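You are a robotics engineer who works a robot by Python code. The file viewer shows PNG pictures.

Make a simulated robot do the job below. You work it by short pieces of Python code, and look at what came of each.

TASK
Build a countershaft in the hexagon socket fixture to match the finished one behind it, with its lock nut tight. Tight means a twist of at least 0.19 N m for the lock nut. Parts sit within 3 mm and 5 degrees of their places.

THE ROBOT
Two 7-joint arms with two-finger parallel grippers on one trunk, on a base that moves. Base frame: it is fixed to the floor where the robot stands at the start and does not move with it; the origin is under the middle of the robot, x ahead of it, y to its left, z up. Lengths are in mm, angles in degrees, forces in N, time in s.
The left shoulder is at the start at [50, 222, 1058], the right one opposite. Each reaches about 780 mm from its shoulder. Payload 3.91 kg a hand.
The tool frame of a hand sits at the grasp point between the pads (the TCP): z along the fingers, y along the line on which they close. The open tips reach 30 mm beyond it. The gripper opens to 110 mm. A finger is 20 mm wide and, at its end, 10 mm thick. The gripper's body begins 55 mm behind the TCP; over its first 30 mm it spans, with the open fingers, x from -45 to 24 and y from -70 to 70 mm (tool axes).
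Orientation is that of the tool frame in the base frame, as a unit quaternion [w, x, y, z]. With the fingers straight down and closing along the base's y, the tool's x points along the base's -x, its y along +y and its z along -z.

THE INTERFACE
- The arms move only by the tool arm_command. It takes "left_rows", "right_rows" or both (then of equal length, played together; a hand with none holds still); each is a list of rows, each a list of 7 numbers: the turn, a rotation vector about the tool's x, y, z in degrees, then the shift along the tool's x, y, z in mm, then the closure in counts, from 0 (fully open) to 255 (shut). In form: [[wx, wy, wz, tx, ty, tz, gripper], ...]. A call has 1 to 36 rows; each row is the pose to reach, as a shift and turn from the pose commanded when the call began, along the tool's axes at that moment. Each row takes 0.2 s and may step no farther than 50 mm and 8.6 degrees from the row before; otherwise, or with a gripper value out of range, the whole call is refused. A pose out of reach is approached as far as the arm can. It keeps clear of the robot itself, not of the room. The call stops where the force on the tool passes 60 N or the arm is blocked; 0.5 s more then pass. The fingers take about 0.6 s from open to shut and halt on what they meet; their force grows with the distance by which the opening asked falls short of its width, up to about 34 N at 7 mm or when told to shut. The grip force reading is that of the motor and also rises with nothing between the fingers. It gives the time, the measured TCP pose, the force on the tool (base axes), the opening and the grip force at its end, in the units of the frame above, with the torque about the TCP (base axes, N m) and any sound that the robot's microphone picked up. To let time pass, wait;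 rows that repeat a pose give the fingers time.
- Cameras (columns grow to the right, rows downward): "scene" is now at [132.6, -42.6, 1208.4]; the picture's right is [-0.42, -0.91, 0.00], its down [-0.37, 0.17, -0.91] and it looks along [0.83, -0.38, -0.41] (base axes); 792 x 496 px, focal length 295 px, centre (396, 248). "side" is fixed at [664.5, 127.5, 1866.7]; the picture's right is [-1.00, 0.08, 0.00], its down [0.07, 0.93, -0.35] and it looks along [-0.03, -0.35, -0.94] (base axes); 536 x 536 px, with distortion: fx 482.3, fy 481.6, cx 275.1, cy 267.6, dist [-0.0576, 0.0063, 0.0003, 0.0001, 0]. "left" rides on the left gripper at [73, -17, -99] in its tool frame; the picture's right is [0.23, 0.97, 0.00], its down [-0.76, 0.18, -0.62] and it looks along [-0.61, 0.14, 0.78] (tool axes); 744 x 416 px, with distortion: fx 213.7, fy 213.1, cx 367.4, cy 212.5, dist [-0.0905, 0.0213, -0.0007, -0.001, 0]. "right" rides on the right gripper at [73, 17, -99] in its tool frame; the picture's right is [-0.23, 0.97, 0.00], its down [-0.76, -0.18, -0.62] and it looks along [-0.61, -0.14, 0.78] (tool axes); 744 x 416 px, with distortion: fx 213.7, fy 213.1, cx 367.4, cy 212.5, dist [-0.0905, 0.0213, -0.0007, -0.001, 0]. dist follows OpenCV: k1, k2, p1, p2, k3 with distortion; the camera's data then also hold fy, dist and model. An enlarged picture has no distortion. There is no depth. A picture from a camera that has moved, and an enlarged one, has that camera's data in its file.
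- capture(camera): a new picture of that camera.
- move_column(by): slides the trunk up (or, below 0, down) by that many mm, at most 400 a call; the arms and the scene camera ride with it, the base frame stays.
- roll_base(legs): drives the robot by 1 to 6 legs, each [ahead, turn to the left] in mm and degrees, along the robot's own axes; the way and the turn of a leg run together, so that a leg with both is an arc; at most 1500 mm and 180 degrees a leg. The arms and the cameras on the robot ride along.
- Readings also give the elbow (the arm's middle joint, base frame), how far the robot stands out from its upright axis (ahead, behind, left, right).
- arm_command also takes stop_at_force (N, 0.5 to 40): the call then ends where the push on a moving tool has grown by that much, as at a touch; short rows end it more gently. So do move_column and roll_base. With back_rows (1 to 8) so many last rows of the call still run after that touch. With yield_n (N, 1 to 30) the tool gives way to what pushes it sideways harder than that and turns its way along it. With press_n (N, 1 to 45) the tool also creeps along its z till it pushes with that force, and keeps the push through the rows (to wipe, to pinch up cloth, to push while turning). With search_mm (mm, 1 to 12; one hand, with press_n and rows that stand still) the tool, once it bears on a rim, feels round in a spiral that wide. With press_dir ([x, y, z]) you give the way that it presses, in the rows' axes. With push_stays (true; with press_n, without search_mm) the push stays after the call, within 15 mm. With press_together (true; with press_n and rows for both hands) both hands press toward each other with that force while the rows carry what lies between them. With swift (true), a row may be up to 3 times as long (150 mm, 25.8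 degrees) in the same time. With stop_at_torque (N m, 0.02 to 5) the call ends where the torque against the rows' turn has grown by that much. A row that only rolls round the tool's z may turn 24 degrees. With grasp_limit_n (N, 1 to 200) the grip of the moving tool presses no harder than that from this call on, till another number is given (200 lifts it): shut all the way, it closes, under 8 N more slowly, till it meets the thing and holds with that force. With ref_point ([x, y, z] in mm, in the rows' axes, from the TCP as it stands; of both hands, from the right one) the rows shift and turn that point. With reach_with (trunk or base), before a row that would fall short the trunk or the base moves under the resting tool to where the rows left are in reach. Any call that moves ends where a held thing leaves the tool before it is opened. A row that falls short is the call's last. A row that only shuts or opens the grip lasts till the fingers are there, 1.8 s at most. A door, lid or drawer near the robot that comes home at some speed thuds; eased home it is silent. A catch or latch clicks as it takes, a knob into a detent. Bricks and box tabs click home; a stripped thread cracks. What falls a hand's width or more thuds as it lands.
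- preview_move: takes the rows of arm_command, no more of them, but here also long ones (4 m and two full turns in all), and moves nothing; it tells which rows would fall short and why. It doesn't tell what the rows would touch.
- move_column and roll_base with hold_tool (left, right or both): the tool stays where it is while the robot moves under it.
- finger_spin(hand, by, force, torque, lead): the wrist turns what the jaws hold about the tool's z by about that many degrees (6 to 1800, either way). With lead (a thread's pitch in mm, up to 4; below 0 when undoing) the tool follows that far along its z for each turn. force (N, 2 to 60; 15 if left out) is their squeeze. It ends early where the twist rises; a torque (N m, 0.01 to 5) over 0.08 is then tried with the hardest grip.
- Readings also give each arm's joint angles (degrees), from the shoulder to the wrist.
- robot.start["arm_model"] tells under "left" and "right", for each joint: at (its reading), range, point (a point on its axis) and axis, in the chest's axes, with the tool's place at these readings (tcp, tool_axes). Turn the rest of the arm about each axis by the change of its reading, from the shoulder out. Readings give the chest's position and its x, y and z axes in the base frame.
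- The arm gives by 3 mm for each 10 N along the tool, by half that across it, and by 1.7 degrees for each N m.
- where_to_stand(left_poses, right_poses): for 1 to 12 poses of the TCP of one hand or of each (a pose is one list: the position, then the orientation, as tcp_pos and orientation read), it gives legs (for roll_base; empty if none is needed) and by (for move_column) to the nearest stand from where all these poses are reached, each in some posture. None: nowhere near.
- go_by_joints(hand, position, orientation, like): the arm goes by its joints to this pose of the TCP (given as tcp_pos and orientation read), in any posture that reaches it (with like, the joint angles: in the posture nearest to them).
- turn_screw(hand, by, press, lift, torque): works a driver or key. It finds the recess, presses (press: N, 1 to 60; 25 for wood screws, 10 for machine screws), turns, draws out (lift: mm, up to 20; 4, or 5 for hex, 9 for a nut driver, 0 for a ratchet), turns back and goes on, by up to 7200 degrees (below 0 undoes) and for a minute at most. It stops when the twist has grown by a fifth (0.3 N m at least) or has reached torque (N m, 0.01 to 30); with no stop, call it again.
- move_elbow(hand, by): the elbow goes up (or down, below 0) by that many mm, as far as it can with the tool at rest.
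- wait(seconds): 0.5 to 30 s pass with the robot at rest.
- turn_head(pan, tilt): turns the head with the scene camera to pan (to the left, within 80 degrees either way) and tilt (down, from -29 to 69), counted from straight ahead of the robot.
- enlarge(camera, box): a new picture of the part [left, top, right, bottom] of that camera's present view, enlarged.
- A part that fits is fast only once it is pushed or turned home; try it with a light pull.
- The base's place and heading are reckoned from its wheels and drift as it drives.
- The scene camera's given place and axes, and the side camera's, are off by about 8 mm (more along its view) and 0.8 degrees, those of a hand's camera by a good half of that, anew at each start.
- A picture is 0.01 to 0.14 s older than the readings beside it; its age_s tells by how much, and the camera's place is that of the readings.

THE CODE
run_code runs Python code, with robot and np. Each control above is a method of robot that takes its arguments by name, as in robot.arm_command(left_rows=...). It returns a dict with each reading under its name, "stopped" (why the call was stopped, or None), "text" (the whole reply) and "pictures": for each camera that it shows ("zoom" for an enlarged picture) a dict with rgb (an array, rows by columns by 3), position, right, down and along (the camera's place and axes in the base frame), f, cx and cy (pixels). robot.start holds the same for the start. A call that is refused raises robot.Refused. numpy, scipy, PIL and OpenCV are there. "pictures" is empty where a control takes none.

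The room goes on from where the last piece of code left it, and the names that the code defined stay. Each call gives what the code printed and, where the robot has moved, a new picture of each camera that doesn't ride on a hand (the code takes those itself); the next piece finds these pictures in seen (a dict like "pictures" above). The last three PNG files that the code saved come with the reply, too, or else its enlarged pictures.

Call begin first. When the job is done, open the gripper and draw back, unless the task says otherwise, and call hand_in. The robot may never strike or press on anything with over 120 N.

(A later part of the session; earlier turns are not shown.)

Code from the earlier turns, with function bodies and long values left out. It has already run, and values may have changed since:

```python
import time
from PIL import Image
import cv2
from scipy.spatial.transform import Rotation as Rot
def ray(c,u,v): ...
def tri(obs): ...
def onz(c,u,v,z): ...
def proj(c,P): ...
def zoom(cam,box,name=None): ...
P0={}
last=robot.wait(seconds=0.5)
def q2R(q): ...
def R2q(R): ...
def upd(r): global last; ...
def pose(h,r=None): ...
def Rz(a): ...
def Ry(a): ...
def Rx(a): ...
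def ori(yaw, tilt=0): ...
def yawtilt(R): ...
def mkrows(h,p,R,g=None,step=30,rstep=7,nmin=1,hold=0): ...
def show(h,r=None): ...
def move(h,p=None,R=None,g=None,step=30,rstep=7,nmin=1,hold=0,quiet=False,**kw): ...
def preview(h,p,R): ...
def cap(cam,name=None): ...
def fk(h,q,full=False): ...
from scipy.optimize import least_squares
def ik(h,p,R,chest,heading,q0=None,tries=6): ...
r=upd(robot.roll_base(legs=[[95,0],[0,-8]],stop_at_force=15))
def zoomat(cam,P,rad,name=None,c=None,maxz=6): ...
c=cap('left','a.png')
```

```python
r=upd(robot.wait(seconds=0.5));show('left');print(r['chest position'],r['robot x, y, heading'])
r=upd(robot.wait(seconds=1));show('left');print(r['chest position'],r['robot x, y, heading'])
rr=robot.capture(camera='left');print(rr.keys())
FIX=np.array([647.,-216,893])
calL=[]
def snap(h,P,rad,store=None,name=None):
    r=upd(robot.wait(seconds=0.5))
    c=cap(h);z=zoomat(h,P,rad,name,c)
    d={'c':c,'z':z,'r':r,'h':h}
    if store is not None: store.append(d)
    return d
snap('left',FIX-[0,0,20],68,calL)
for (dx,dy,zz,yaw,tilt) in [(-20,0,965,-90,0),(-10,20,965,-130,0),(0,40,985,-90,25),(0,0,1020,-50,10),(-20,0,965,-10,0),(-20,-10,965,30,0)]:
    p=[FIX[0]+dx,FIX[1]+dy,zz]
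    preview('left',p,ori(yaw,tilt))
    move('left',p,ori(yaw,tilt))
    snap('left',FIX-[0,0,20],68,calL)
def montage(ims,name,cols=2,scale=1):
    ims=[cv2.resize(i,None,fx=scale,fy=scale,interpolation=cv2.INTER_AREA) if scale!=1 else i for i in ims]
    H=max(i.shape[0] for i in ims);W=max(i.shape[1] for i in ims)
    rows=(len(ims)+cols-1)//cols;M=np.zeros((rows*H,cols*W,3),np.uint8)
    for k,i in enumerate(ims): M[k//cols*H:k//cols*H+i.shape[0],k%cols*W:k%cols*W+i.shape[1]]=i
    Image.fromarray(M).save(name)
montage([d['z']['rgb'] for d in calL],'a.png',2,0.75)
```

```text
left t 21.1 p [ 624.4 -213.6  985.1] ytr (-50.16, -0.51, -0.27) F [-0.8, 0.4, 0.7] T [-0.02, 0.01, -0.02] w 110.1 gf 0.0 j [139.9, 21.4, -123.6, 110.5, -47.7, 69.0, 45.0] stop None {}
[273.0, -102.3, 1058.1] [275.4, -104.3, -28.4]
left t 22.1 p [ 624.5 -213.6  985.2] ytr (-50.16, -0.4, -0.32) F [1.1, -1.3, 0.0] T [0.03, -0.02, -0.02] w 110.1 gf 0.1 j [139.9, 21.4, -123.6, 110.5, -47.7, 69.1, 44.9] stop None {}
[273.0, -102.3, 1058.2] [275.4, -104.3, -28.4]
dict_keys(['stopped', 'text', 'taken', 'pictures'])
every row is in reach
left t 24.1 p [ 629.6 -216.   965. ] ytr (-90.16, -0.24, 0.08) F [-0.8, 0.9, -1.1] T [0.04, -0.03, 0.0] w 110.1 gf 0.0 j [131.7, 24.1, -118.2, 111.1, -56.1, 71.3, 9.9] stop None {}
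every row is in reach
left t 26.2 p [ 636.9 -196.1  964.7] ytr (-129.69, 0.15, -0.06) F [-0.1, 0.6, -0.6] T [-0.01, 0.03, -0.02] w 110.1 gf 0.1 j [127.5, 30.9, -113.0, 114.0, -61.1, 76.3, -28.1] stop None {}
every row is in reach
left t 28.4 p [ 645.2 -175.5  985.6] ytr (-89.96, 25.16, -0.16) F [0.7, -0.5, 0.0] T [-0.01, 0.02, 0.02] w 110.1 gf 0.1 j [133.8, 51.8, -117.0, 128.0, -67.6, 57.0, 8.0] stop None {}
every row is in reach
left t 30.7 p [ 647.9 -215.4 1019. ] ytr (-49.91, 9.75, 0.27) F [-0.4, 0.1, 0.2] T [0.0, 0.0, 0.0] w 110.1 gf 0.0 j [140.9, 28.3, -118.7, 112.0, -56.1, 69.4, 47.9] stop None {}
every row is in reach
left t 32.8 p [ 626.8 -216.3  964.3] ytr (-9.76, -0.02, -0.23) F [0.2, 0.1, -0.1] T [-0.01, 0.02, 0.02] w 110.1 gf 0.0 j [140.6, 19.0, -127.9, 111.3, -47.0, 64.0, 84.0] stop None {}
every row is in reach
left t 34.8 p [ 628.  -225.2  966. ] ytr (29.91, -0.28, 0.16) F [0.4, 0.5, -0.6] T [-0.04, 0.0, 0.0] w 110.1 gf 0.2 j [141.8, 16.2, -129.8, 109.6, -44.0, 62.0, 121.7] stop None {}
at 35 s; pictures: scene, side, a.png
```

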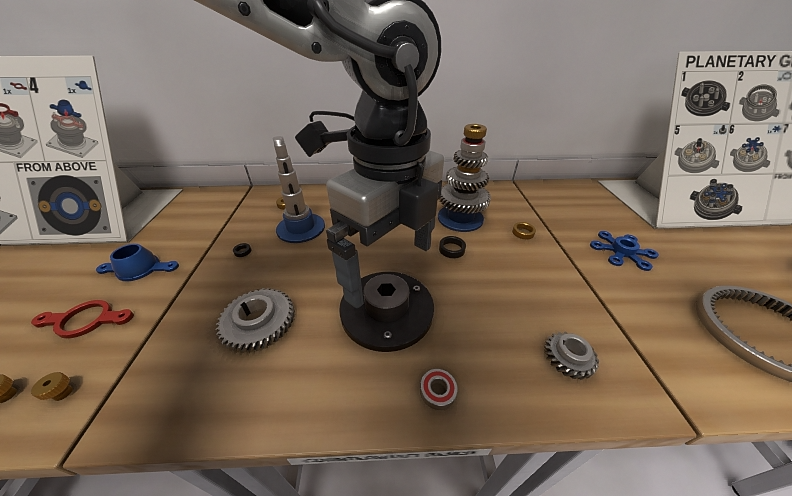

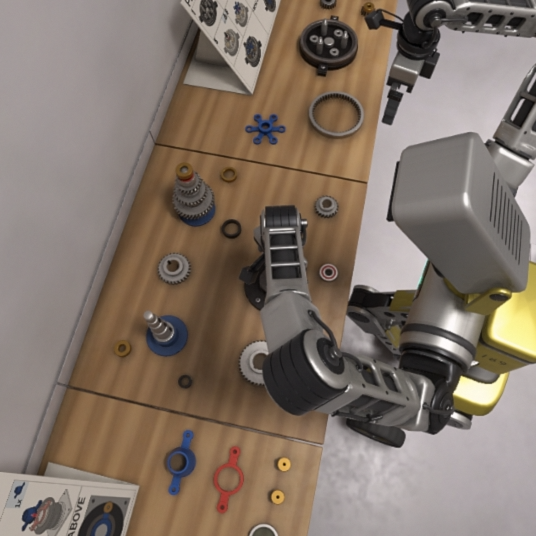

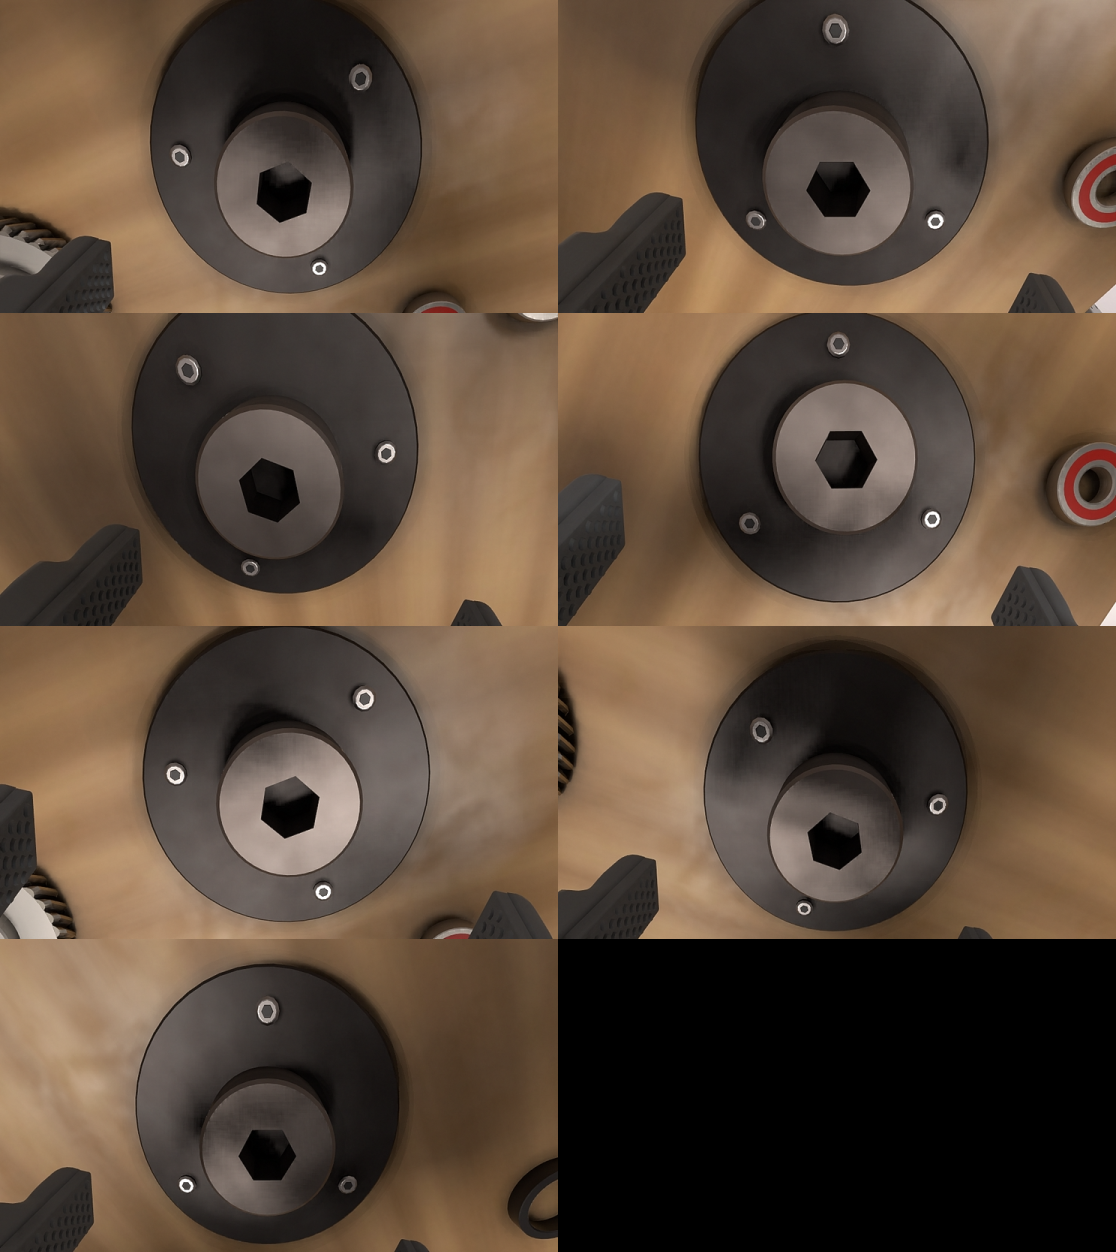

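```python
from scipy.ndimage import map_coordinates, gaussian_filter, label, gaussian_filter1d
DEL={'left':np.zeros(6),'right':np.zeros(6)}
def corr(c,dl):
    Rc=np.stack([c['right'],c['down'],c['along']],1).astype(float)
    U,_,Vt=np.linalg.svd(Rc);Rc=U@Vt
    R2=Rc@Rot.from_rotvec(dl[3:6],degrees=True).as_matrix()
    d=dict(c);d['position']=np.array(c['position'])+Rc@dl[:3];d['right'],d['down'],d['along']=R2.T
    return d
def rays(c,uv):
    uv=np.atleast_2d(uv).astype(float)
    x=(uv[:,0]-c['cx'])/c['f'];y=(uv[:,1]-c['cy'])/c['f']
    return c['along'][None]+x[:,None]*c['right'][None]+y[:,None]*c['down'][None]
def onzs(c,uv,z):
    d=rays(c,uv);o=c['position'];return o+d*((z-o[2])/d[:,2])[:,None]
def gray(c): return c['rgb'].astype(float).mean(2)
def darkblob(c,u,v,r=7):
    g=cv2.resize(gray(c),None,fx=4,fy=4,interpolation=cv2.INTER_CUBIC)
    for it in range(3):
        U,V=int((u+.5)*4),int((v+.5)*4);R_=r*4+12
        w=g[V-R_:V+R_+1,U-R_:U+R_+1];yy,xx=np.mgrid[-R_:R_+1,-R_:R_+1];rr=np.hypot(xx,yy)
        lo=np.median(w[rr<8]);ringv=[w[(abs(rr-r*4)<14)&(abs(np.angle(np.exp(1j*(np.arctan2(yy,xx)-a))))<.2)].max() for a in np.linspace(0,6.28,12)]
        th=(lo+min(ringv))/2
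        L,_=label(w<th);m=L==L[R_,R_]
        if L[R_,R_]==0 or m[rr>R_-1].any(): return None
        u=(U+xx[m].mean()+.5)/4-.5;v=(V+yy[m].mean()+.5)/4-.5
    return u,v
man=[[(360,77),(180,156),(319,268)],[(277,29),(197,219),(377,221)],[(188,56),(386,140),(250,255)],[(280,30),(191,210),(374,206)],[(364,73),(175,148),(323,266)],[(203,104),(380,179),(246,282)],[(267,72),(186,246),(348,246)]]
obsS=[]
for i,d in enumerate(calL):
    for u,v in man[i]:
        b=darkblob(d['z'],u/.75,v/.75)
        if b is None: print('fail',i,u,v); b=(u/.75,v/.75)
        p=onzs(d['z'],b,866)[0];a=np.degrees(np.arctan2(*(p-FIX)[1::-1]));k=int(round((a-42)/120))%3
        obsS.append((i,k,b));print(i,k,np.round(b,1),np.round((u/.75,v/.75),1),p)
def fS(x):
    dl=x[:6];P=x[6:].reshape(3,3);res=[]
    for i,k,b in obsS:
        c=corr(calL[i]['z'],dl);res+=list(onzs(c,b,P[k,2])[0,:2]-P[k,:2])
    return np.r_[res,dl[:3]*0.02,dl[3:]*0.2]
x0=np.r_[np.zeros(6),np.concatenate([FIX+[46*np.cos(a),46*np.sin(a),-27] for a in np.radians([42,162,282])])]
s=least_squares(fS,x0);print(s.x[:6],s.x[6:].reshape(3,3),s.fun[:-6].reshape(-1,6))
```

```text
fail 0 360 77
0 2 [480.  102.7] [480.  102.7] [ 661.36 -271.44  866.  ]
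0 0 [239.1 209. ] [240. 208.] [ 686.92 -185.96  866.  ]
0 1 [425.4 357.9] [425.3 357.3] [ 600.25 -206.22  866.  ]
fail 1 277 29
1 2 [369.3  38.7] [369.3  38.7] [ 660.73 -276.36  866.  ]
1 0 [263.1 294.9] [262.7 292. ] [ 686.54 -190.4   866.  ]
1 1 [502.8 295.1] [502.7 294.7] [ 599.29 -210.63  866.  ]
fail 2 188 56
2 2 [250.7  74.7] [250.7  74.7] [ 654.91 -280.48  866.  ]
2 1 [514.5 187.3] [514.7 186.7] [ 594.25 -215.07  866.  ]
2 0 [333.2 340.4] [333.3 340. ] [ 680.95 -195.02  866.  ]
3 2 [373.8  40.5] [373.3  40. ] [ 659.49 -275.69  866.  ]
3 0 [255.1 280.2] [254.7 280. ] [ 685.48 -189.68  866.  ]
3 1 [498.5 274.6] [498.7 274.7] [ 598.18 -210.08  866.  ]
4 2 [485.9  96.8] [485.3  97.3] [ 658.98 -270.37  866.  ]
4 0 [233.  198.1] [233.3 197.3] [ 684.85 -185.14  866.  ]
4 1 [430.8 354.6] [430.7 354.7] [ 598.2  -205.42  866.  ]
fail 5 203 104
5 0 [270.7 138.7] [270.7 138.7] [ 682.73 -181.31  866.  ]
5 2 [506.5 239.3] [506.7 238.7] [ 656.29 -266.91  866.  ]
5 1 [327.9 377.1] [328. 376.] [ 595.34 -201.46  866.  ]
6 0 [356.  96.] [356.  96.] [ 679.21 -178.78  866.  ]
6 1 [248.1 328.8] [248. 328.] [ 591.91 -199.11  866.  ]
6 2 [463.7 328.5] [464. 328.] [ 653.18 -264.66  866.  ]
[ 7.93 -1.51 14.   -0.31  0.1  -2.14] [[ 675.37 -187.38  866.79]
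 [ 593.98 -209.32  866.87]
 [ 653.48 -269.01  865.61]] [[ 0.53  0.14  0.35  0.24  0.63  0.2 ]
 [ 0.38 -0.17  0.42  0.12  0.45 -0.32]
 [-0.46  0.36 -0.23  0.21 -0.58  0.07]
 [ 0.6  -0.16  0.28  0.19  0.29 -0.01]
 [-0.32 -0.42 -0.31 -0.11 -0.51 -0.35]
 [-0.71 -0.6  -1.14 -0.02 -0.85 -0.08]
 [ 0.57  0.09  0.21  0.35  0.4   0.28]]
at 35 s; pictures: none, as the robot has not moved
```

```python
FIX=np.array([641.,-222,893])
for (dx,dy,zz,yaw,tilt) in [(-10,-90,990,-10,10),(-10,100,990,-10,10),(-70,20,1000,-50,20),(50,-30,1000,-50,20),(20,30,1000,-70,45),(20,30,950,-70,45),(0,20,960,-100,55),(0,0,1070,-60,-10)]:
    p=[FIX[0]+dx,FIX[1]+dy,zz]
    tx=robot.preview_move(left_rows=mkrows('left',p,ori(yaw,tilt),step=60,rstep=15))['text']
    if 'every row is in reach' not in tx: print(tx);continue
    move('left',p,ori(yaw,tilt))
    snap('left',FIX-[0,0,20],72,calL)
montage([d['z']['rgb'] for d in calL[7:]],'a.png',2,0.75)
```

```text
left t 36.8 p [ 629.  -312.6  988.2] ytr (-10.26, 9.68, 0.05) F [0.1, -0.3, 0.0] T [-0.02, 0.04, -0.01] w 110.1 gf 0.1 j [135.1, 4.2, -119.5, 93.5, -53.4, 69.6, 90.1] stop None {}
left t 39.2 p [ 632.8 -121.2  992.2] ytr (-10.14, 10.03, 0.03) F [0.0, 0.6, -0.1] T [-0.02, -0.03, -0.02] w 110.1 gf 0.0 j [146.4, 41.6, -122.2, 130.3, -62.8, 74.4, 92.7] stop None {}
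left t 41.2 p [ 569.3 -202.5 1000.1] ytr (-49.71, 20.11, -0.18) F [-0.1, -0.9, -1.1] T [-0.02, 0.03, -0.03] w 110.1 gf 0.0 j [140.8, 29.7, -108.3, 132.3, -70.4, 64.3, 74.9] stop None {}
left t 43.2 p [ 694.1 -251.7  998.7] ytr (-50.2, 19.79, -0.11) F [0.4, -0.6, 0.8] T [0.02, -0.03, -0.06] w 110.1 gf 0.1 j [130.8, 29.1, -114.6, 108.4, -72.6, 65.2, 51.3] stop None {}
left t 45.1 p [ 660.7 -194.4  999.1] ytr (-69.93, 44.95, -0.16) F [0.6, 0.2, 0.0] T [-0.02, -0.01, 0.03] w 110.1 gf 0.0 j [132.8, 57.6, -116.8, 138.4, -99.6, 45.9, 47.7] stop None {}
left t 46.5 p [ 658.6 -192.4  950. ] ytr (-70.37, 45.21, 0.06) F [0.2, 0.4, 0.0] T [0.0, 0.03, 0.03] w 110.1 gf 0.1 j [124.8, 58.2, -120.8, 141.1, -115.8, 42.8, 55.0] stop None {}
left t 48.4 p [ 642.5 -199.3  960.8] ytr (-99.87, 54.78, 0.18) F [-0.8, 0.2, 0.2] T [-0.01, -0.02, -0.02] w 110.1 gf 0.1 j [117.3, 65.8, -117.1, 132.7, -69.8, 27.4, -16.1] stop None {}
left t 51.6 p [ 640.7 -221.8 1071.4] ytr (-60.19, -9.53, 0.49) F [0.2, -0.2, -0.1] T [0.03, 0.0, -0.03] w 110.1 gf 0.1 j [138.9, 17.7, -116.6, 90.3, -39.1, 93.0, 27.3] stop None {}
at 52 s; pictures: scene, side, a.png
```

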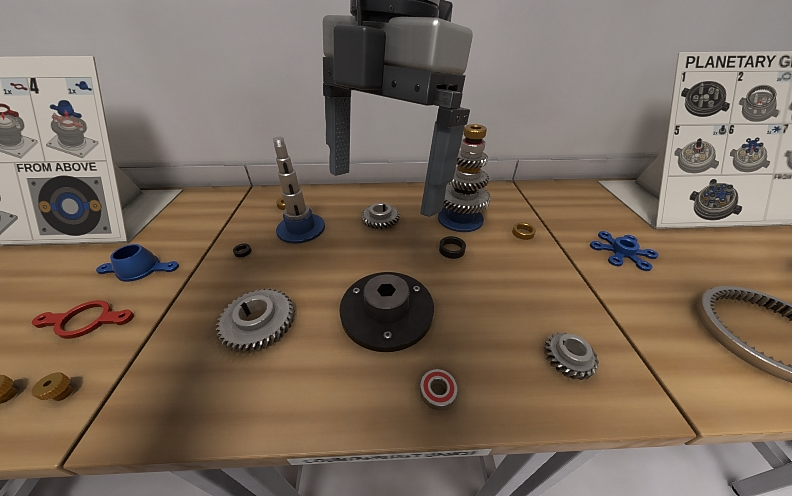

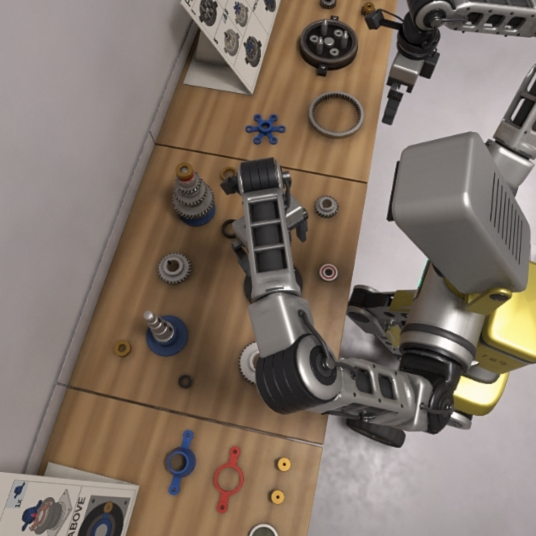

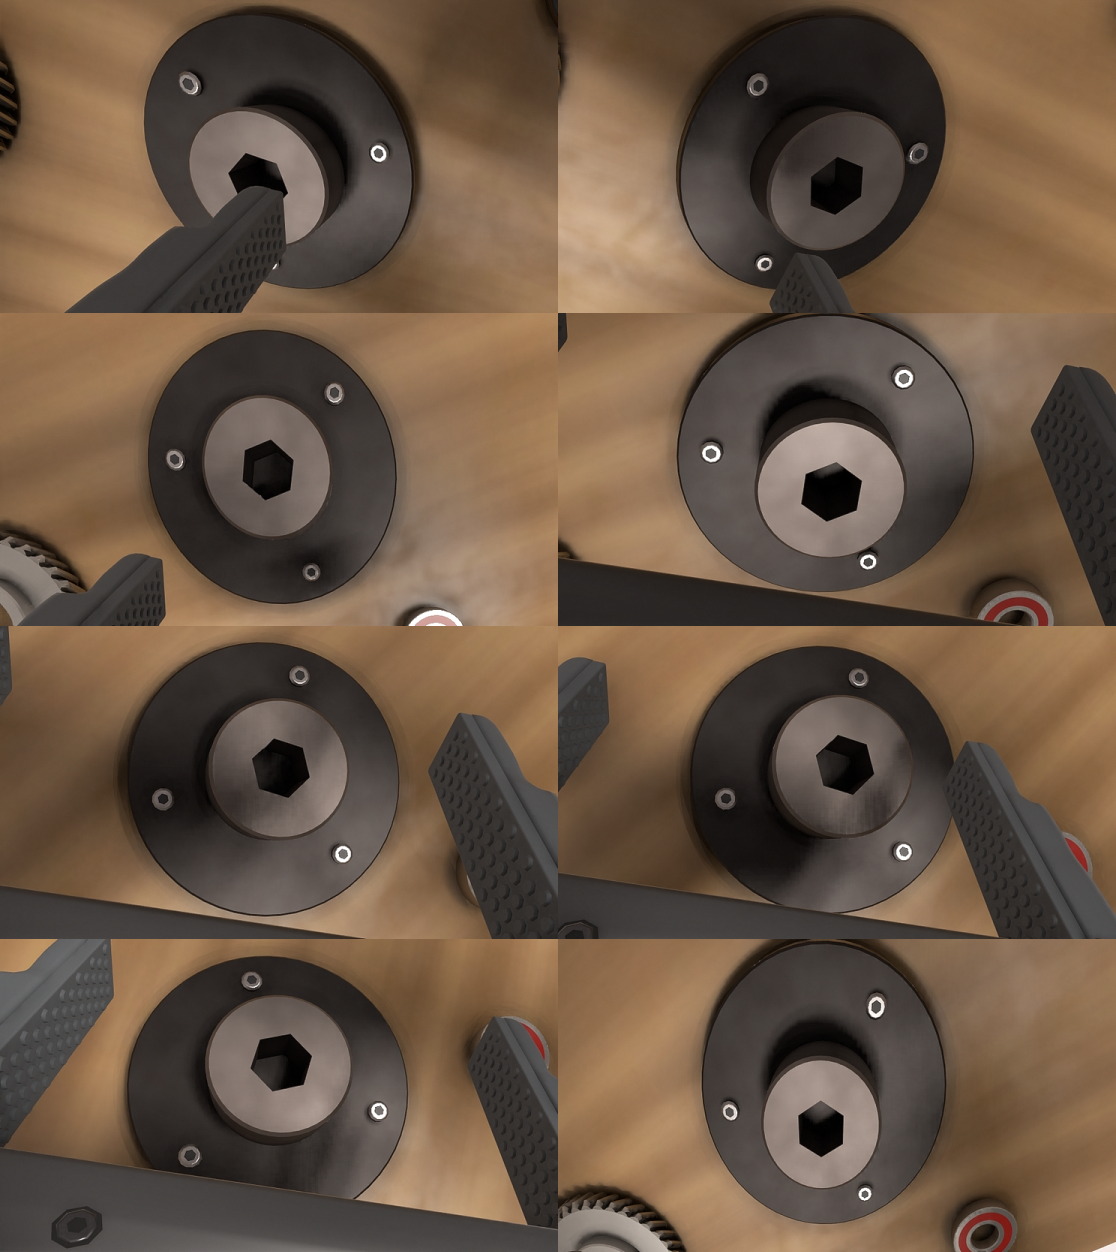

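```python
man+=[[(190,83),(378,153)],[(199,85),(360,153),(207,264)],[(334,80),(175,146),(311,259)],[(346,65),(153,140),(310,249)],[(299,49),(162,173),(343,228)],[(300,51),(167,173),(346,226)],[(251,41),(379,172),(189,217)],[(318,67),(172,173),(307,255)]]
def getobs(cal,man):
    obs=[]
    for i,d in enumerate(cal):
        for u,v in man[i]:
            b=darkblob(d['z'],u/.75,v/.75) or darkblob(d['z'],u/.75,v/.75,9)
            if b is None: print('fail',i,u,v); b=(u/.75,v/.75)
            p=onzs(d['z'],b,866)[0];a=np.degrees(np.arctan2(*(p-FIX)[1::-1]));k=int(round((a-42)/120))%3
            obs.append((i,k,b))
    return obs
obsS=getobs(calL,man)
s=least_squares(fS,x0);print(s.x[:6],s.x[6:].reshape(3,3))
R_=s.fun[:-6].reshape(-1,2)
for i in range(len(calL)): print(i,R_[[j for j,o in enumerate(obsS) if o[0]==i]].ravel())
print(np.sqrt(np.diag(np.linalg.inv(s.jac.T@s.jac)))*0.5)
# consistency of camera pose with TCP reading
for d in calL:
    p,R=pose('left',d['r']);c=d['z'];print(R.T@(c['position']-p),R.T@c['along']*100,R.T@c['right']*100, c['f'])
```

```text
fail 1 277 29
fail 2 188 56
[ 5.01  0.75  7.94 -0.4   0.14  0.12] [[ 677.65 -187.82  865.89]
 [ 592.84 -207.42  866.12]
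 [ 652.24 -271.07  866.25]]
0 [ 0.25 -0.09  0.2  -0.25  0.39 -0.29]
1 [ 1.06 -0.26  0.84  0.26  0.68  0.18]
2 [-0.89 -0.24 -0.29 -0.34 -0.66 -0.31]
3 [0.14 0.68 0.12 0.67 0.12 0.63]
4 [-1.07  0.28 -1.18  0.25 -1.19  0.17]
5 [-1.31 -0.12 -1.25 -0.26 -1.28 -0.26]
6 [ 0.46  0.37  0.32  0.19  0.5  -0.01]
7 [0.94 0.14 1.   0.2 ]
8 [ 0.27 -0.21  0.22 -0.46  0.19 -0.2 ]
9 [ 0.18  0.77 -0.03  0.5   0.36  0.55]
10 [ 0.58 -0.73  0.69 -0.92  0.84 -0.78]
11 [-0.13  0.34  0.12  0.31  0.04  0.58]
12 [-1.   -0.06 -0.83 -0.25 -0.72 -0.03]
13 [-0.06 -0.35  0.42 -0.43  0.16 -0.83]
14 [0.47 0.2  0.2  0.38 0.11 0.03]
[0.55 0.54 0.35 0.13 0.13 0.08 0.19 0.2  0.49 0.23 0.18 0.53 0.18 0.21 0.48]
[ 74.06 -18.01 -98.42] [-60.75  14.3   78.13] [22.71 97.39 -0.17] 547.7
[ 73.58 -17.56 -99.24] [-60.57  14.12  78.31] [22.69 97.39  0.  ] 560.9
[ 73.05 -16.73 -98.87] [-60.62  14.31  78.23] [22.96 97.33 -0.02] 525.9
[ 72.95 -18.51 -99.42] [-60.85  14.21  78.06] [22.8  97.36  0.04] 641.2
[ 72.38 -17.54 -99.96] [-60.64  14.35  78.22] [22.96 97.33 -0.05] 745.5
[ 73.41 -17.54 -99.96] [-60.85  13.96  78.12] [22.63 97.4   0.22] 498.9
[ 73.88 -17.11 -99.78] [-60.64  14.09  78.26] [22.73 97.39  0.08] 501.7
[  75.08  -16.79 -100.3 ] [-60.62  14.03  78.29] [22.87 97.35  0.27] 571.2
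[ 73.71 -17.46 -99.75] [-60.6   14.09  78.29] [22.8  97.36  0.14] 626.9
[ 74.73 -18.4  -98.24] [-60.78  14.25  78.12] [22.83 97.35  0.  ] 558.6
[ 75.18 -16.15 -99.41] [-60.73  13.93  78.21] [22.45 97.44  0.07] 811.8
[  73.28  -16.97 -100.17] [-60.68  14.04  78.22] [22.57 97.41  0.02] 729.0
[ 72.94 -16.53 -98.9 ] [-60.56  14.24  78.3 ] [22.75 97.38 -0.11] 582.8
[ 73.9  -16.89 -97.77] [-60.57  14.    78.33] [22.63 97.4   0.09] 619.0
[ 73.41 -17.31 -98.78] [-60.72  14.25  78.17] [23.12 97.29  0.21] 626.9
at 52 s; pictures: none, as the robot has not moved
```

```python
for k in range(6):
    r=upd(robot.wait(seconds=0.7));z=zoom('left',[300,50,424,119])
    p=proj(corr(z,s.x[:6]),s.x[6:].reshape(3,3))
    if k==0: zz0=z
    sh=cv2.phaseCorrelate(gray(zz0),gray(z))
    print(r['time_s'],r['left_tcp_pos'],r['left_orientation'],z['position'],z['along']*1000,np.round(sh[0],2),r['chest position'])
Image.fromarray(z['rgb']).save('a.png')
print(robot.capture(camera='left')['text'])
```

```text
52.8 [640.7, -221.9, 1071.3] [-0.038, 0.861, -0.501, -0.074] [ 700.2 -290.1 1156.5] [-489.3  559.1 -669.4] [0. 0.] [273.5, -103.4, 1058.3]
53.5 [640.7, -221.9, 1071.3] [-0.038, 0.861, -0.501, -0.074] [ 700.3 -290.  1156.5] [-489.3  559.1 -669.4] [0.02 0.04] [273.5, -103.4, 1058.3]
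54.2 [640.7, -221.9, 1071.3] [-0.038, 0.861, -0.501, -0.074] [ 700.2 -290.1 1156.5] [-489.2  559.1 -669.4] [0.01 0.06] [273.5, -103.4, 1058.3]
54.9 [640.7, -221.9, 1071.3] [-0.038, 0.861, -0.501, -0.074] [ 700.2 -290.1 1156.4] [-489.2  559.2 -669.3] [-0.02  0.01] [273.5, -103.4, 1058.3]
55.6 [640.7, -221.9, 1071.3] [-0.038, 0.861, -0.501, -0.074] [ 700.2 -290.1 1156.4] [-489.2  559.2 -669.4] [0.01 0.08] [273.5, -103.4, 1058.3]
56.3 [640.7, -221.9, 1071.3] [-0.038, 0.861, -0.501, -0.074] [ 700.2 -290.1 1156.4] [-489.3  559.1 -669.3] [-0.02  0.01] [273.5, -103.4, 1058.3]
taken
at 56 s; pictures: scene, side, a.png
```

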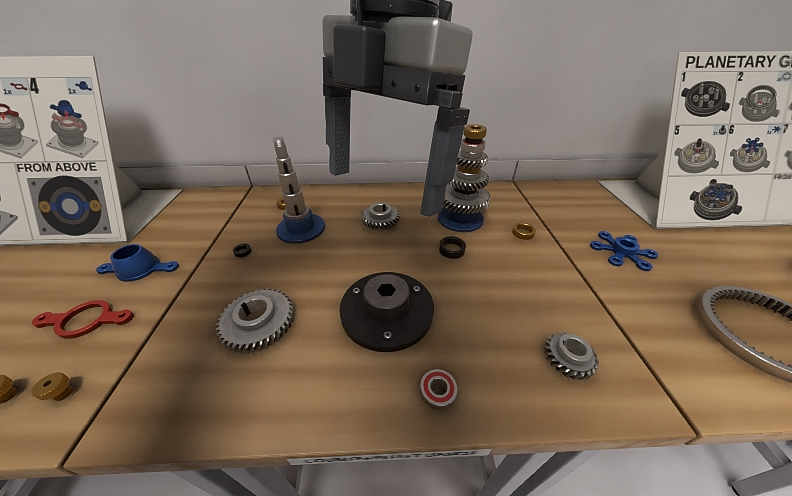

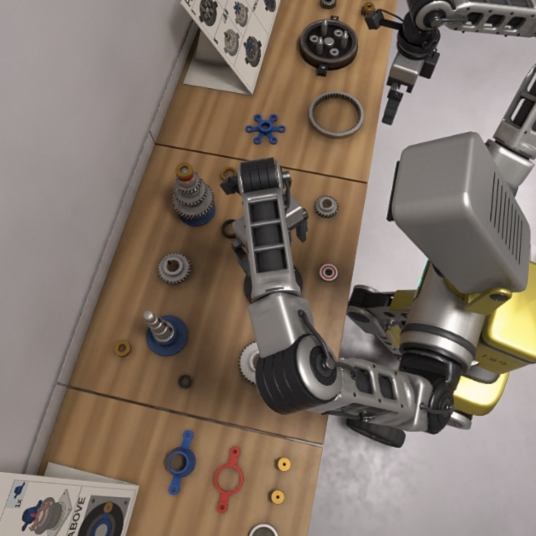

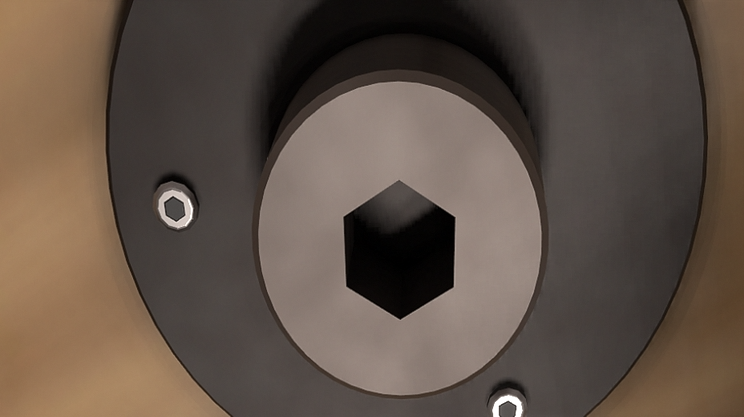

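```python
def Rcam(c):
    Rc=np.stack([c['right'],c['down'],c['along']],1).astype(float);U,_,Vt=np.linalg.svd(Rc);return U@Vt
MNT={}
def mount(cal,h):
    ts=[];Rs=[]
    for d in cal:
        p,R=pose(h,d['r']);c=d['z'];ts.append(R.T@(c['position']-p));Rs.append(R.T@Rcam(c))
    MNT[h]=(np.mean(ts,0),Rot.from_matrix(Rs).mean().as_matrix())
    print(np.mean(ts,0),np.std(ts,0))
mount(calL,'left')
def fuse(c,r,h,w=0.5):
    p,R=pose(h,r);tm,Rm=MNT[h]
    pc=p+R@tm;Rc=R@Rm;R0=Rcam(c)
    dw=Rot.from_matrix(R0.T@Rc).as_rotvec()
    R2=R0@Rot.from_rotvec(dw*w).as_matrix()
    d=dict(c);d['position']=(1-w)*c['position']+w*pc;d['right'],d['down'],d['along']=R2.T
    return d
for w in [0,.5,1]:
    cams=[fuse(d['z'],d['r'],'left',w) for d in calL]
    def fS(x):
        dl=x[:6];P=x[6:].reshape(3,3);res=[]
        for i,k,b in obsS:
            c=corr(cams[i],dl);res+=list(onzs(c,b,P[k,2])[0,:2]-P[k,:2])
        return np.r_[res,dl[:3]*0.1,dl[3:]*1]
    s=least_squares(fS,x0);print(w,s.x[:6],s.x[6:].reshape(3,3).mean(0),np.std(s.fun[:-6]))
```

```text
[ 73.7  -17.3  -99.26] [0.78 0.64 0.73]
0 [ 4.99  0.83  7.93 -0.38  0.14  0.12] [ 640.92 -222.1   866.09] 0.5591274235495692
0.5 [ 5.32  0.45  8.19 -0.44  0.08  0.09] [ 640.85 -222.26  865.69] 0.4091007263259807
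1 [ 5.64  0.07  8.46 -0.48  0.02  0.06] [ 640.78 -222.42  865.28] 0.512485370395889
at 56 s; pictures: none, as the robot has not moved
```

```python
cams=[fuse(d['z'],d['r'],'left') for d in calL]
s=least_squares(fS,x0);DEL['left']=s.x[:6].copy();SCR=s.x[6:].reshape(3,3).copy()
def CAM(d,key='z'): return corr(fuse(d[key],d['r'],d['h']),DEL[d['h']])
def edges(c,P,Nrm,sign,srch=6,img=None,minG=3,sig=0.8):
    # P 3D pts, Nrm 3D outward dirs; sign +1: brighter outward, 0: any
    g=gaussian_filter(gray(c) if img is None else img,0.6)
    uv=proj(c,P);nv=proj(c,P+0.2*Nrm)-uv;nv/=np.linalg.norm(nv,axis=1)[:,None]
    ss=np.arange(-srch-2,srch+2.01,0.25);out=[];idx=[];H,W=g.shape
    for i,(p,n_) in enumerate(zip(uv,nv)):
        tt=np.array([-n_[1],n_[0]]);q=p[None]+ss[:,None]*n_[None]
        if q.min()<2 or q[:,0].max()>W-3 or q[:,1].max()>H-3: continue
        pr=sum(map_coordinates(g,(q+k*tt)[:,::-1].T,order=1) for k in (-1,0,1))/3
        dg=gaussian_filter1d(pr,sig*4,order=1)*4
        dg=np.abs(dg) if sign==0 else dg*sign
        j=np.argmax(dg[8:-8])+8
        if dg[j]<minG or j in(8,len(ss)-9): continue
        dj=0.5*(dg[j-1]-dg[j+1])/(dg[j-1]-2*dg[j]+dg[j+1])
        out.append(p+(ss[j]+dj*.25)*n_);idx.append(i)
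    return np.array(out).reshape(-1,2),np.array(idx,int)
def circ(C,r,a=None):
    a=np.linspace(0,360,90,endpoint=False) if a is None else np.asarray(a,float)
    N=np.stack([np.cos(np.radians(a)),np.sin(np.radians(a)),0*a],1);return np.array(C)+r*N,N
def hexpts(C,ap,ang):
    P=[];N=[]
    for k in range(6):
        a=np.radians(ang+60*k);n_=np.array([np.cos(a),np.sin(a),0]);t_=np.array([-n_[1],n_[0],0])
        for u in np.linspace(-.45,.45,8): P.append(np.array(C)+ap*n_+u*ap*t_);N.append(n_)
    return np.array(P),np.array(N)
def draw(c,curves,name=None,pts=None,sc=1):
    im=cv2.resize(c['rgb'],None,fx=sc,fy=sc,interpolation=cv2.INTER_CUBIC).copy()
    cols=[(0,255,0),(255,0,255),(0,255,255),(255,255,0),(255,80,80),(80,80,255)]
    for k,P in enumerate(curves):
        for u,v in proj(c,P):
            if abs(u)<5000 and abs(v)<5000: cv2.circle(im,(int(round((u+.5)*sc-.5)),int(round((v+.5)*sc-.5))),1 if sc>1 else 0,cols[k%6],-1)
    if pts is not None:
        for u,v in pts: cv2.circle(im,(int(round((u+.5)*sc-.5)),int(round((v+.5)*sc-.5))),1,(255,0,0),-1)
    if name: Image.fromarray(im).save(name)
    return im
# first estimate of the hexagon from hand-picked corners
print(tri([(CAM(calL[14]),821/.75-744,(1101-939)/.75),(CAM(calL[9]),248/.75,(487-313)/.75)]))
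for i,uv in [(14,(821-558,1129-939)),(9,(268,469-313)),(11,(281,768-626))]: print(onzs(CAM(calL[i]),np.array(uv)/.75,895))
print(tri([(CAM(calL[i]),*(np.array(uv)/.75)) for i,uv in [(14,(821-558,1129-939)),(9,(268,469-313)),(11,(281,768-626)),(8,(837-558,186)),(6,(267,1155-939))]]))
zt=zoom('left',[240,120,470,230],'a.png');rt=last
```

```text
(array([ 645.41, -214.09,  847.28]), [7.8, 7.8])
[[ 641.9  -223.08  895.  ]]
[[ 640.23 -221.82  895.  ]]
[[ 641.4 -221.5  895. ]]
(array([ 641.14, -222.12,  891.84]), [0.19, 0.44, 0.1, 0.58, 0.47])
at 56 s; pictures: a.png
```

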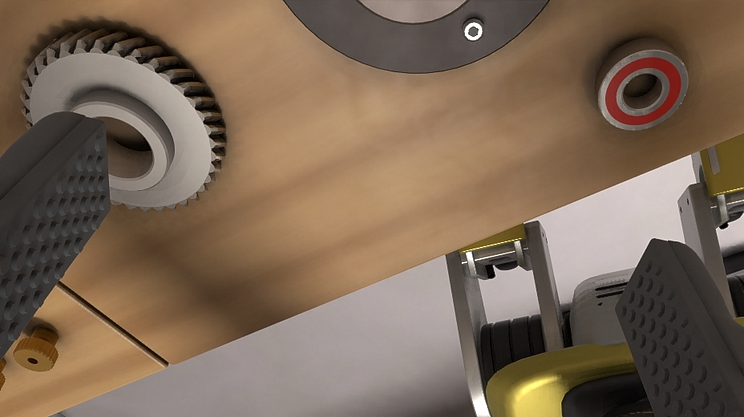

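```python
def toolcam(c,h):
    # camera in tool frame (calibrated)
    tm,Rm=MNT[h];d=dict(c);d['position']=tm.copy();d['right'],d['down'],d['along']=Rm.T
    return corr(d,DEL[h])
for nm,dl in [('cal',DEL['left']),('raw',np.zeros(6))]:
    tm,Rm=MNT['left'];d=dict(zt);d['position']=tm.copy();d['right'],d['down'],d['along']=Rm.T;tc=corr(d,dl)
    for uv,y in [((105,122),-55),((110,208),-55),((652,238),55),((615,308),55)]:
        o,dd=ray(tc,*uv);print(nm,o+dd*(y-o[1])/dd[1])
def fitfix(cal,camsl,init,DL,fixed_model=False):
    pass
FX=dict(c=np.array([641.,-222.1,892]),ap=10.2,ang=43.,rt=27.)
c=CAM(calL[3]);
for uv in [(846-558,431-313),(846-558,487-313),(877-558,460-313),(815-558,460-313),(844-558,384-313),(844-558,531-313)]:
    p=onzs(c,np.array(uv)/.75,892)[0]-FX['c'];print(p,np.hypot(*p[:2]),np.degrees(np.arctan2(p[1],p[0])))
```

```text
cal [ 11.38 -55.    25.31]
cal [ -6.65 -55.    25.22]
cal [10.16 55.   27.9 ]
cal [-8.76 55.   27.81]
raw [ 25.11 -55.     1.19]
raw [  9.83 -55.     1.23]
raw [ 9.   55.   35.15]
raw [-11.9   55.    35.18]
[  1.82 -10.76   0.  ] 10.90939093820313 -80.39170102454547
[-2.66 10.43  0.  ] 10.764756086219938 104.28578341429528
[-12.99  -2.68   0.  ] 13.265476513853615 -168.34822789693732
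[11.92  2.79  0.  ] 12.239540601150502 13.179239602618248
[  6.17 -27.5    0.  ] 28.179030607113518 -77.35561168832493
[-5.52 28.1   0.  ] 28.632413557974235 101.1115917316464
at 56 s; pictures: none, as the robot has not moved
```

```python
FX=dict(c=np.array([641.,-222.1,892]),ap=10.9,ang=42.5,rt=28.2,rb=55,zb=863,scr=SCR.copy())
def hexres(p,C,ap,ang):
    d=p[:,:2]-C[:2];a=np.radians(ang+60*np.arange(6));return (d@np.stack([np.cos(a),np.sin(a)])).max(1)-ap
def fixobs(c,srch=7):
    P,N=hexpts(FX['c'],FX['ap'],FX['ang']);eh,_=edges(c,P,N,+1,srch,minG=5)
    P,N=circ(FX['c'],FX['rt']);ec,_=edges(c,P,N,-1,srch,minG=4)
    return eh,ec
views=[CAM(d) for d in calL]
# shift each by its screw residual first
vd=np.zeros((len(views),6))
for i,c in enumerate(views):
    ob=[(k,b) for (ii,k,b) in obsS if ii==i]
    f=lambda dl: np.r_[np.concatenate([onzs(corr(c,dl),b,SCR[k,2])[0,:2]-SCR[k,:2] for k,b in ob])/0.1,dl[:3]/0.4,dl[3:]/0.08]
    vd[i]=least_squares(f,np.zeros(6)).x
def bundle(cal,obsS,h,vd,freeFX=True,it=2):
    base=[fuse(d['z'],d['r'],h) for d in cal]
    for _ in range(it):
        E=[fixobs(corr(corr(c,DEL[h]),vd[i]),4) for i,c in enumerate(base)]
        xm0=np.r_[FX['c'],FX['ap'],FX['ang'],FX['rt'],FX['scr'].ravel()]
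        def f(x):
            dl=x[:6];m=x[6:21] if freeFX else xm0;C=m[:3];ap,ang,rt=m[3:6];S=m[6:].reshape(3,3);V=x[21:].reshape(-1,6);res=[];pri=[]
            for i,c0 in enumerate(base):
                c=corr(corr(c0,dl),V[i]);eh,ec=E[i]
                res.append(hexres(onzs(c,eh,C[2]),C,ap,ang)/0.15)
                res.append((np.linalg.norm(onzs(c,ec,C[2])[:,:2]-C[:2],axis=1)-rt)/0.2)
                for ii,k,b in obsS:
                    if ii==i: res.append((onzs(c,b,S[k,2])[0,:2]-S[k,:2])/0.1)
                pri+=[V[i,:3]/0.35,V[i,3:]/0.07]
            r=np.concatenate(res);r=np.sign(r)*np.sqrt(2*(np.sqrt(1+r*r)-1))
            return np.r_[r,np.concatenate(pri),dl[:3]/6,dl[3:]/0.5,(x[6:21]-xm0)*1e-3]
        s=least_squares(f,np.r_[DEL[h],xm0,vd.ravel()],max_nfev=12)
        x=s.x;DEL[h]=x[:6].copy();vd=x[21:].reshape(-1,6)
        if freeFX: FX.update(c=x[6:9].copy(),ap=x[9],ang=x[10],rt=x[11],scr=x[12:21].reshape(3,3).copy())
        print(DEL[h],FX,s.cost,len(s.fun),vd.std(0))
    return vd,E
t0=time.time();vd,E=bundle(calL,obsS,'left',vd);print(time.time()-t0)
ims=[draw(corr(CAM(calL[i]),vd[i]),[hexpts(FX['c'],FX['ap'],FX['ang'])[0],circ(FX['c'],FX['rt'])[0],FX['scr']],pts=np.r_[E[i][0],E[i][1]]) for i in (1,8,10,12)]
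montage(ims,'a.png')
```

```text
[ 6.51  0.26  8.55 -0.46 -0.2  -0.04] {'c': array([ 640.85, -222.13,  891.94]), 'ap': np.float64(11.043612360637061), 'ang': np.float64(43.01137254846843), 'rt': np.float64(28.572330443456483), 'rb': 55, 'zb': 863, 'scr': array([[ 677.52, -187.9 ,  865.74],
       [ 592.9 , -207.51,  865.75],
       [ 652.16, -271.06,  865.59]])} 287.99785325572503 2114 [0.29 0.24 0.39 0.04 0.03 0.02]
[ 6.51  0.13  8.65 -0.51 -0.2  -0.06] {'c': array([ 640.82, -222.08,  892.07]), 'ap': np.float64(11.032378286892207), 'ang': np.float64(43.02193593136865), 'rt': np.float64(28.557774465086926), 'rb': 55, 'zb': 863, 'scr': array([[ 677.42, -187.86,  865.92],
       [ 592.9 , -207.47,  865.96],
       [ 652.1 , -270.94,  865.67]])} 428.861886969976 2127 [0.31 0.23 0.49 0.04 0.03 0.03]
25.26781940460205
at 56 s; pictures: a.png
```

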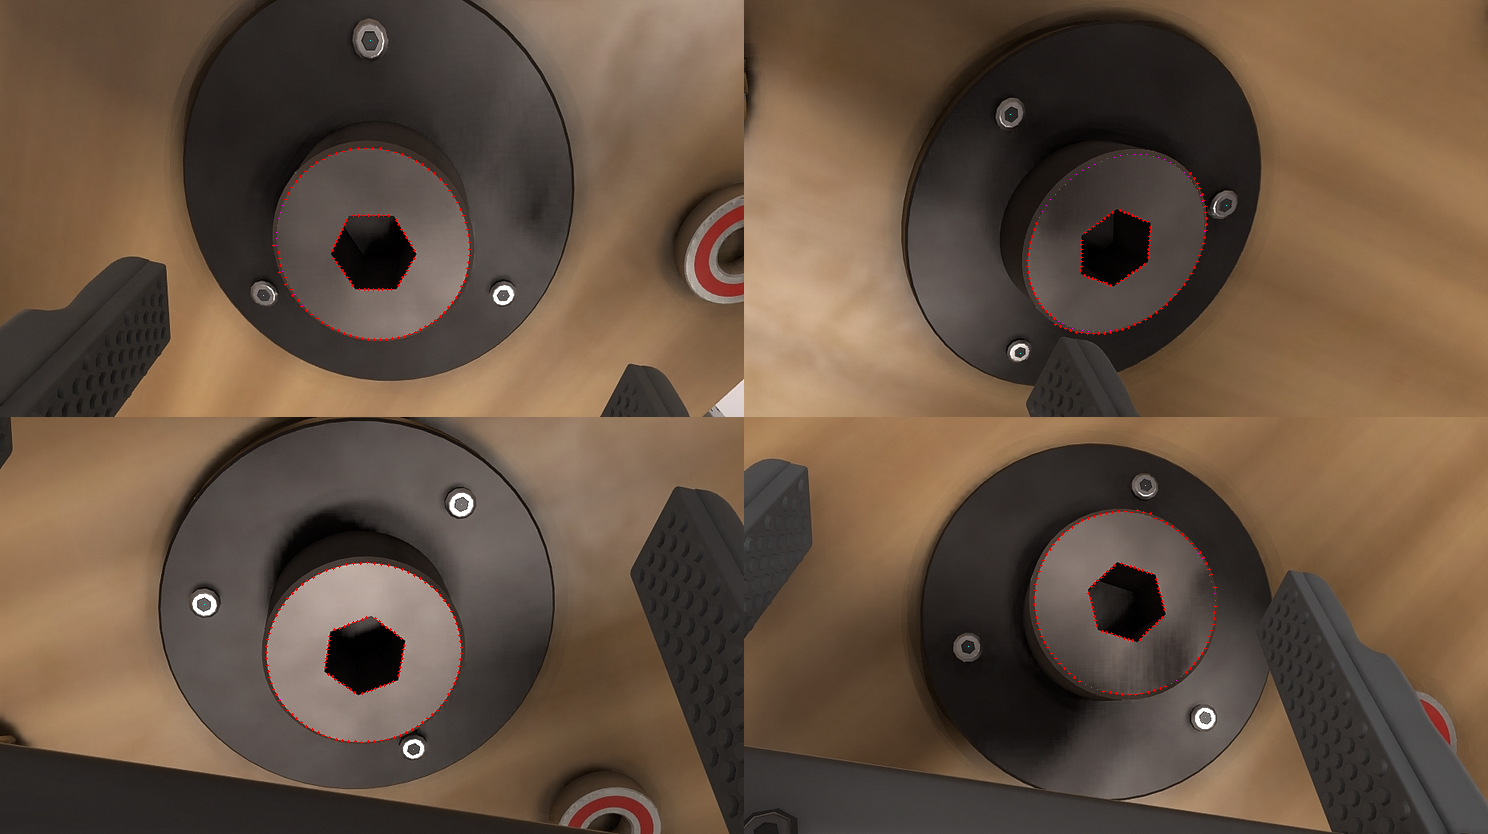

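```python
FIX=FX['c'].copy()
def ok(h,p,R):
    tx=robot.preview_move(**{h+'_rows':mkrows(h,p,R,step=60,rstep=15)})['text']
    if 'every row is in reach' not in tx: print('NOT OK',p,yawtilt(R),tx);return False
    return True
if ok('left',[780,40,1110],ori(-20,0)): move('left',[780,40,1110],ori(-20,0))
if ok('right',[600,-280,1080],ori(10,0)): move('right',[600,-280,1080],ori(10,0))
calR=[]
for (dx,dy,zz,yaw,tilt) in [(-10,-10,1050,10,-5),(-15,-10,965,60,0),(0,-15,965,110,0),(-15,0,965,-10,0),(-15,10,965,-70,0),(-10,-90,990,0,10),(-10,90,990,0,10),(-60,-20,1000,20,20),(50,0,1000,20,20),(10,-15,1000,20,45),(10,-15,950,20,45),(0,-15,960,50,55)]:
    p=[FIX[0]+dx,FIX[1]+dy,zz]
    if not ok('right',p,ori(yaw,tilt)): continue
    move('right',p,ori(yaw,tilt))
    snap('right',FIX-[0,0,20],72,calR)
montage([d['z']['rgb'] for d in calR],'a.png',3,0.75)
```

```text
left t 58.8 p [ 778.7   40.6 1110.8] ytr (-19.92, 0.05, -0.36) F [0.2, -0.2, -0.9] T [0.01, 0.02, 0.0] w 110.1 gf 0.0 j [153.6, 61.3, -126.3, 93.3, -61.6, 110.3, 36.3] stop None {}
NOT OK [600, -280, 1080] (np.float64(10.0), np.float64(0.0), np.float64(0.0)) right hand would fall short: row 4, 5, 6 (row 4: joint 2 at its end (1 is at the shoulder); short by 7.0 mm and 1.0 degrees; another posture of the arm reaches the last pose; with reach_with the robot looks for a place from which the rows are in reach)
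NOT OK [np.float64(630.8222404552206), np.float64(-232.07670020547252), 1050] (np.float64(10.0), np.float64(-5.0), np.float64(0.0)) right hand would fall short: row 4, 5, 6, 7 (row 4: joint 2 at its end (1 is at the shoulder); short by 14.0 mm and 1.0 degrees; another posture of the arm reaches the last pose; with reach_with the robot looks for a place from which the rows are in reach)
NOT OK [np.float64(625.8222404552206), np.float64(-232.07670020547252), 965] (np.float64(60.0), np.float64(0.0), np.float64(0.0)) right hand would fall short: row 5, 6, 7 (row 5: joint 2 at its end (1 is at the shoulder); short by 53.0 mm and 11.0 degrees; another posture of the arm reaches the last pose; with reach_with the robot looks for a place from which the rows are in reach)
NOT OK [np.float64(640.8222404552206), np.float64(-237.07670020547252), 965] (np.float64(110.0), np.float64(0.0), np.float64(0.0)) right hand would fall short: row 6, 7, 8, 9, 10 (row 6: joint 2 at its end (1 is at the shoulder); short by 11.0 mm and 4.0 degrees; another posture of the arm reaches the last pose; with reach_with the robot looks for a place from which the rows are in reach)
NOT OK [np.float64(625.8222404552206), np.float64(-222.07670020547252), 965] (np.float64(-10.0), np.float64(0.0), np.float64(0.0)) right hand would fall short: row 5, 6, 7 (row 5: joint 2 at its end (1 is at the shoulder); short by 60.0 mm and 2.0 degrees; another posture of the arm reaches the last pose; with reach_with the robot looks for a place from which the rows are in reach)
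NOT OK [np.float64(625.8222404552206), np.float64(-212.07670020547252), 965] (np.float64(-70.0), np.float64(0.0), np.float64(0.0)) right hand would fall short: row 5, 6, 7, 8 (row 5: joint 2 at its end (1 is at the shoulder); short by 28.0 mm and 2.0 degrees; another posture of the arm reaches the last pose; with reach_with the robot looks for a place from which the rows are in reach)
NOT OK [np.float64(630.8222404552206), np.float64(-312.07670020547255), 990] (np.float64(0.0), np.float64(10.0), np.float64(0.0)) right hand would fall short: row 5, 6 (row 5: joint 2 at its end (1 is at the shoulder); short by 30.0 mm and 3.0 degrees; another posture of the arm reaches the last pose; with reach_with the robot looks for a place from which the rows are in reach)
NOT OK [np.float64(630.8222404552206), np.float64(-132.07670020547252), 990] (np.float64(0.0), np.float64(10.0), np.float64(0.0)) right hand would fall short: row 4, 5, 6, 7, 8 (row 4: joint 2 at its end (1 is at the shoulder); short by 6.0 mm and 1.0 degrees; another posture of the arm reaches the last pose; with reach_with the robot looks for a place from which the rows are in reach)
NOT OK [np.float64(580.8222404552206), np.float64(-242.07670020547252), 1000] (np.float64(20.0), np.float64(20.0), np.float64(0.0)) right hand would fall short: row 5, 6 (row 5: joint 2 at its end (1 is at the shoulder); short by 21.0 mm and 3.0 degrees; another posture of the arm reaches the last pose; with reach_with the robot looks for a place from which the rows are in reach)
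NOT OK [np.float64(690.8222404552206), np.float64(-222.07670020547252), 1000] (np.float64(20.0), np.float64(20.0), np.float64(0.0)) right hand would fall short: row 5, 6, 7, 8 (row 5: joint 2 at its end (1 is at the shoulder); short by 19.0 mm and 2.0 degrees; another posture of the arm reaches the last pose; with reach_with the robot looks for a place from which the rows are in reach)
NOT OK [np.float64(650.8222404552206), np.float64(-237.07670020547252), 1000] (np.float64(20.0), np.float64(45.0), np.float64(0.0)) right hand would fall short: row 6, 7 (row 6: joint 1, 2 at its end (1 is at the shoulder); short by 15.0 mm and 2.0 degrees; another posture of the arm reaches the last pose; with reach_with the robot looks for a place from which the rows are in reach)
NOT OK [np.float64(650.8222404552206), np.float64(-237.07670020547252), 950] (np.float64(20.0), np.float64(45.0), np.float64(0.0)) right hand would fall short: row 7, 8 (row 7: joint 1, 2 at its end (1 is at the shoulder); short by 24.0 mm and 3.0 degrees; another posture of the arm reaches the last pose; with reach_with the robot looks for a place from which the rows are in reach)
NOT OK [np.float64(640.8222404552206), np.float64(-237.07670020547252), 960] (np.float64(50.0), np.float64(55.0), np.float64(0.0)) right hand would fall short: row 7 (row 7: joint 1, 2 at its end (1 is at the shoulder); short by 11.0 mm and 2.0 degrees; another posture of the arm reaches the last pose; with reach_with the robot looks for a place from which the rows are in reach)
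Traceback (most recent call last):
  File "code20", line 15, in <module>
    montage([d['z']['rgb'] for d in calR],'a.png',3,0.75)
    ~~~~~~~^^^^^^^^^^^^^^^^^^^^^^^^^^^^^^^^^^^^^^^^^^^^^^
  File "code11", line 21, in montage
    H=max(i.shape[0] for i in ims);W=max(i.shape[1] for i in ims)
ValueError: max() iterable argument is empty
at 59 s; pictures: scene, side
```

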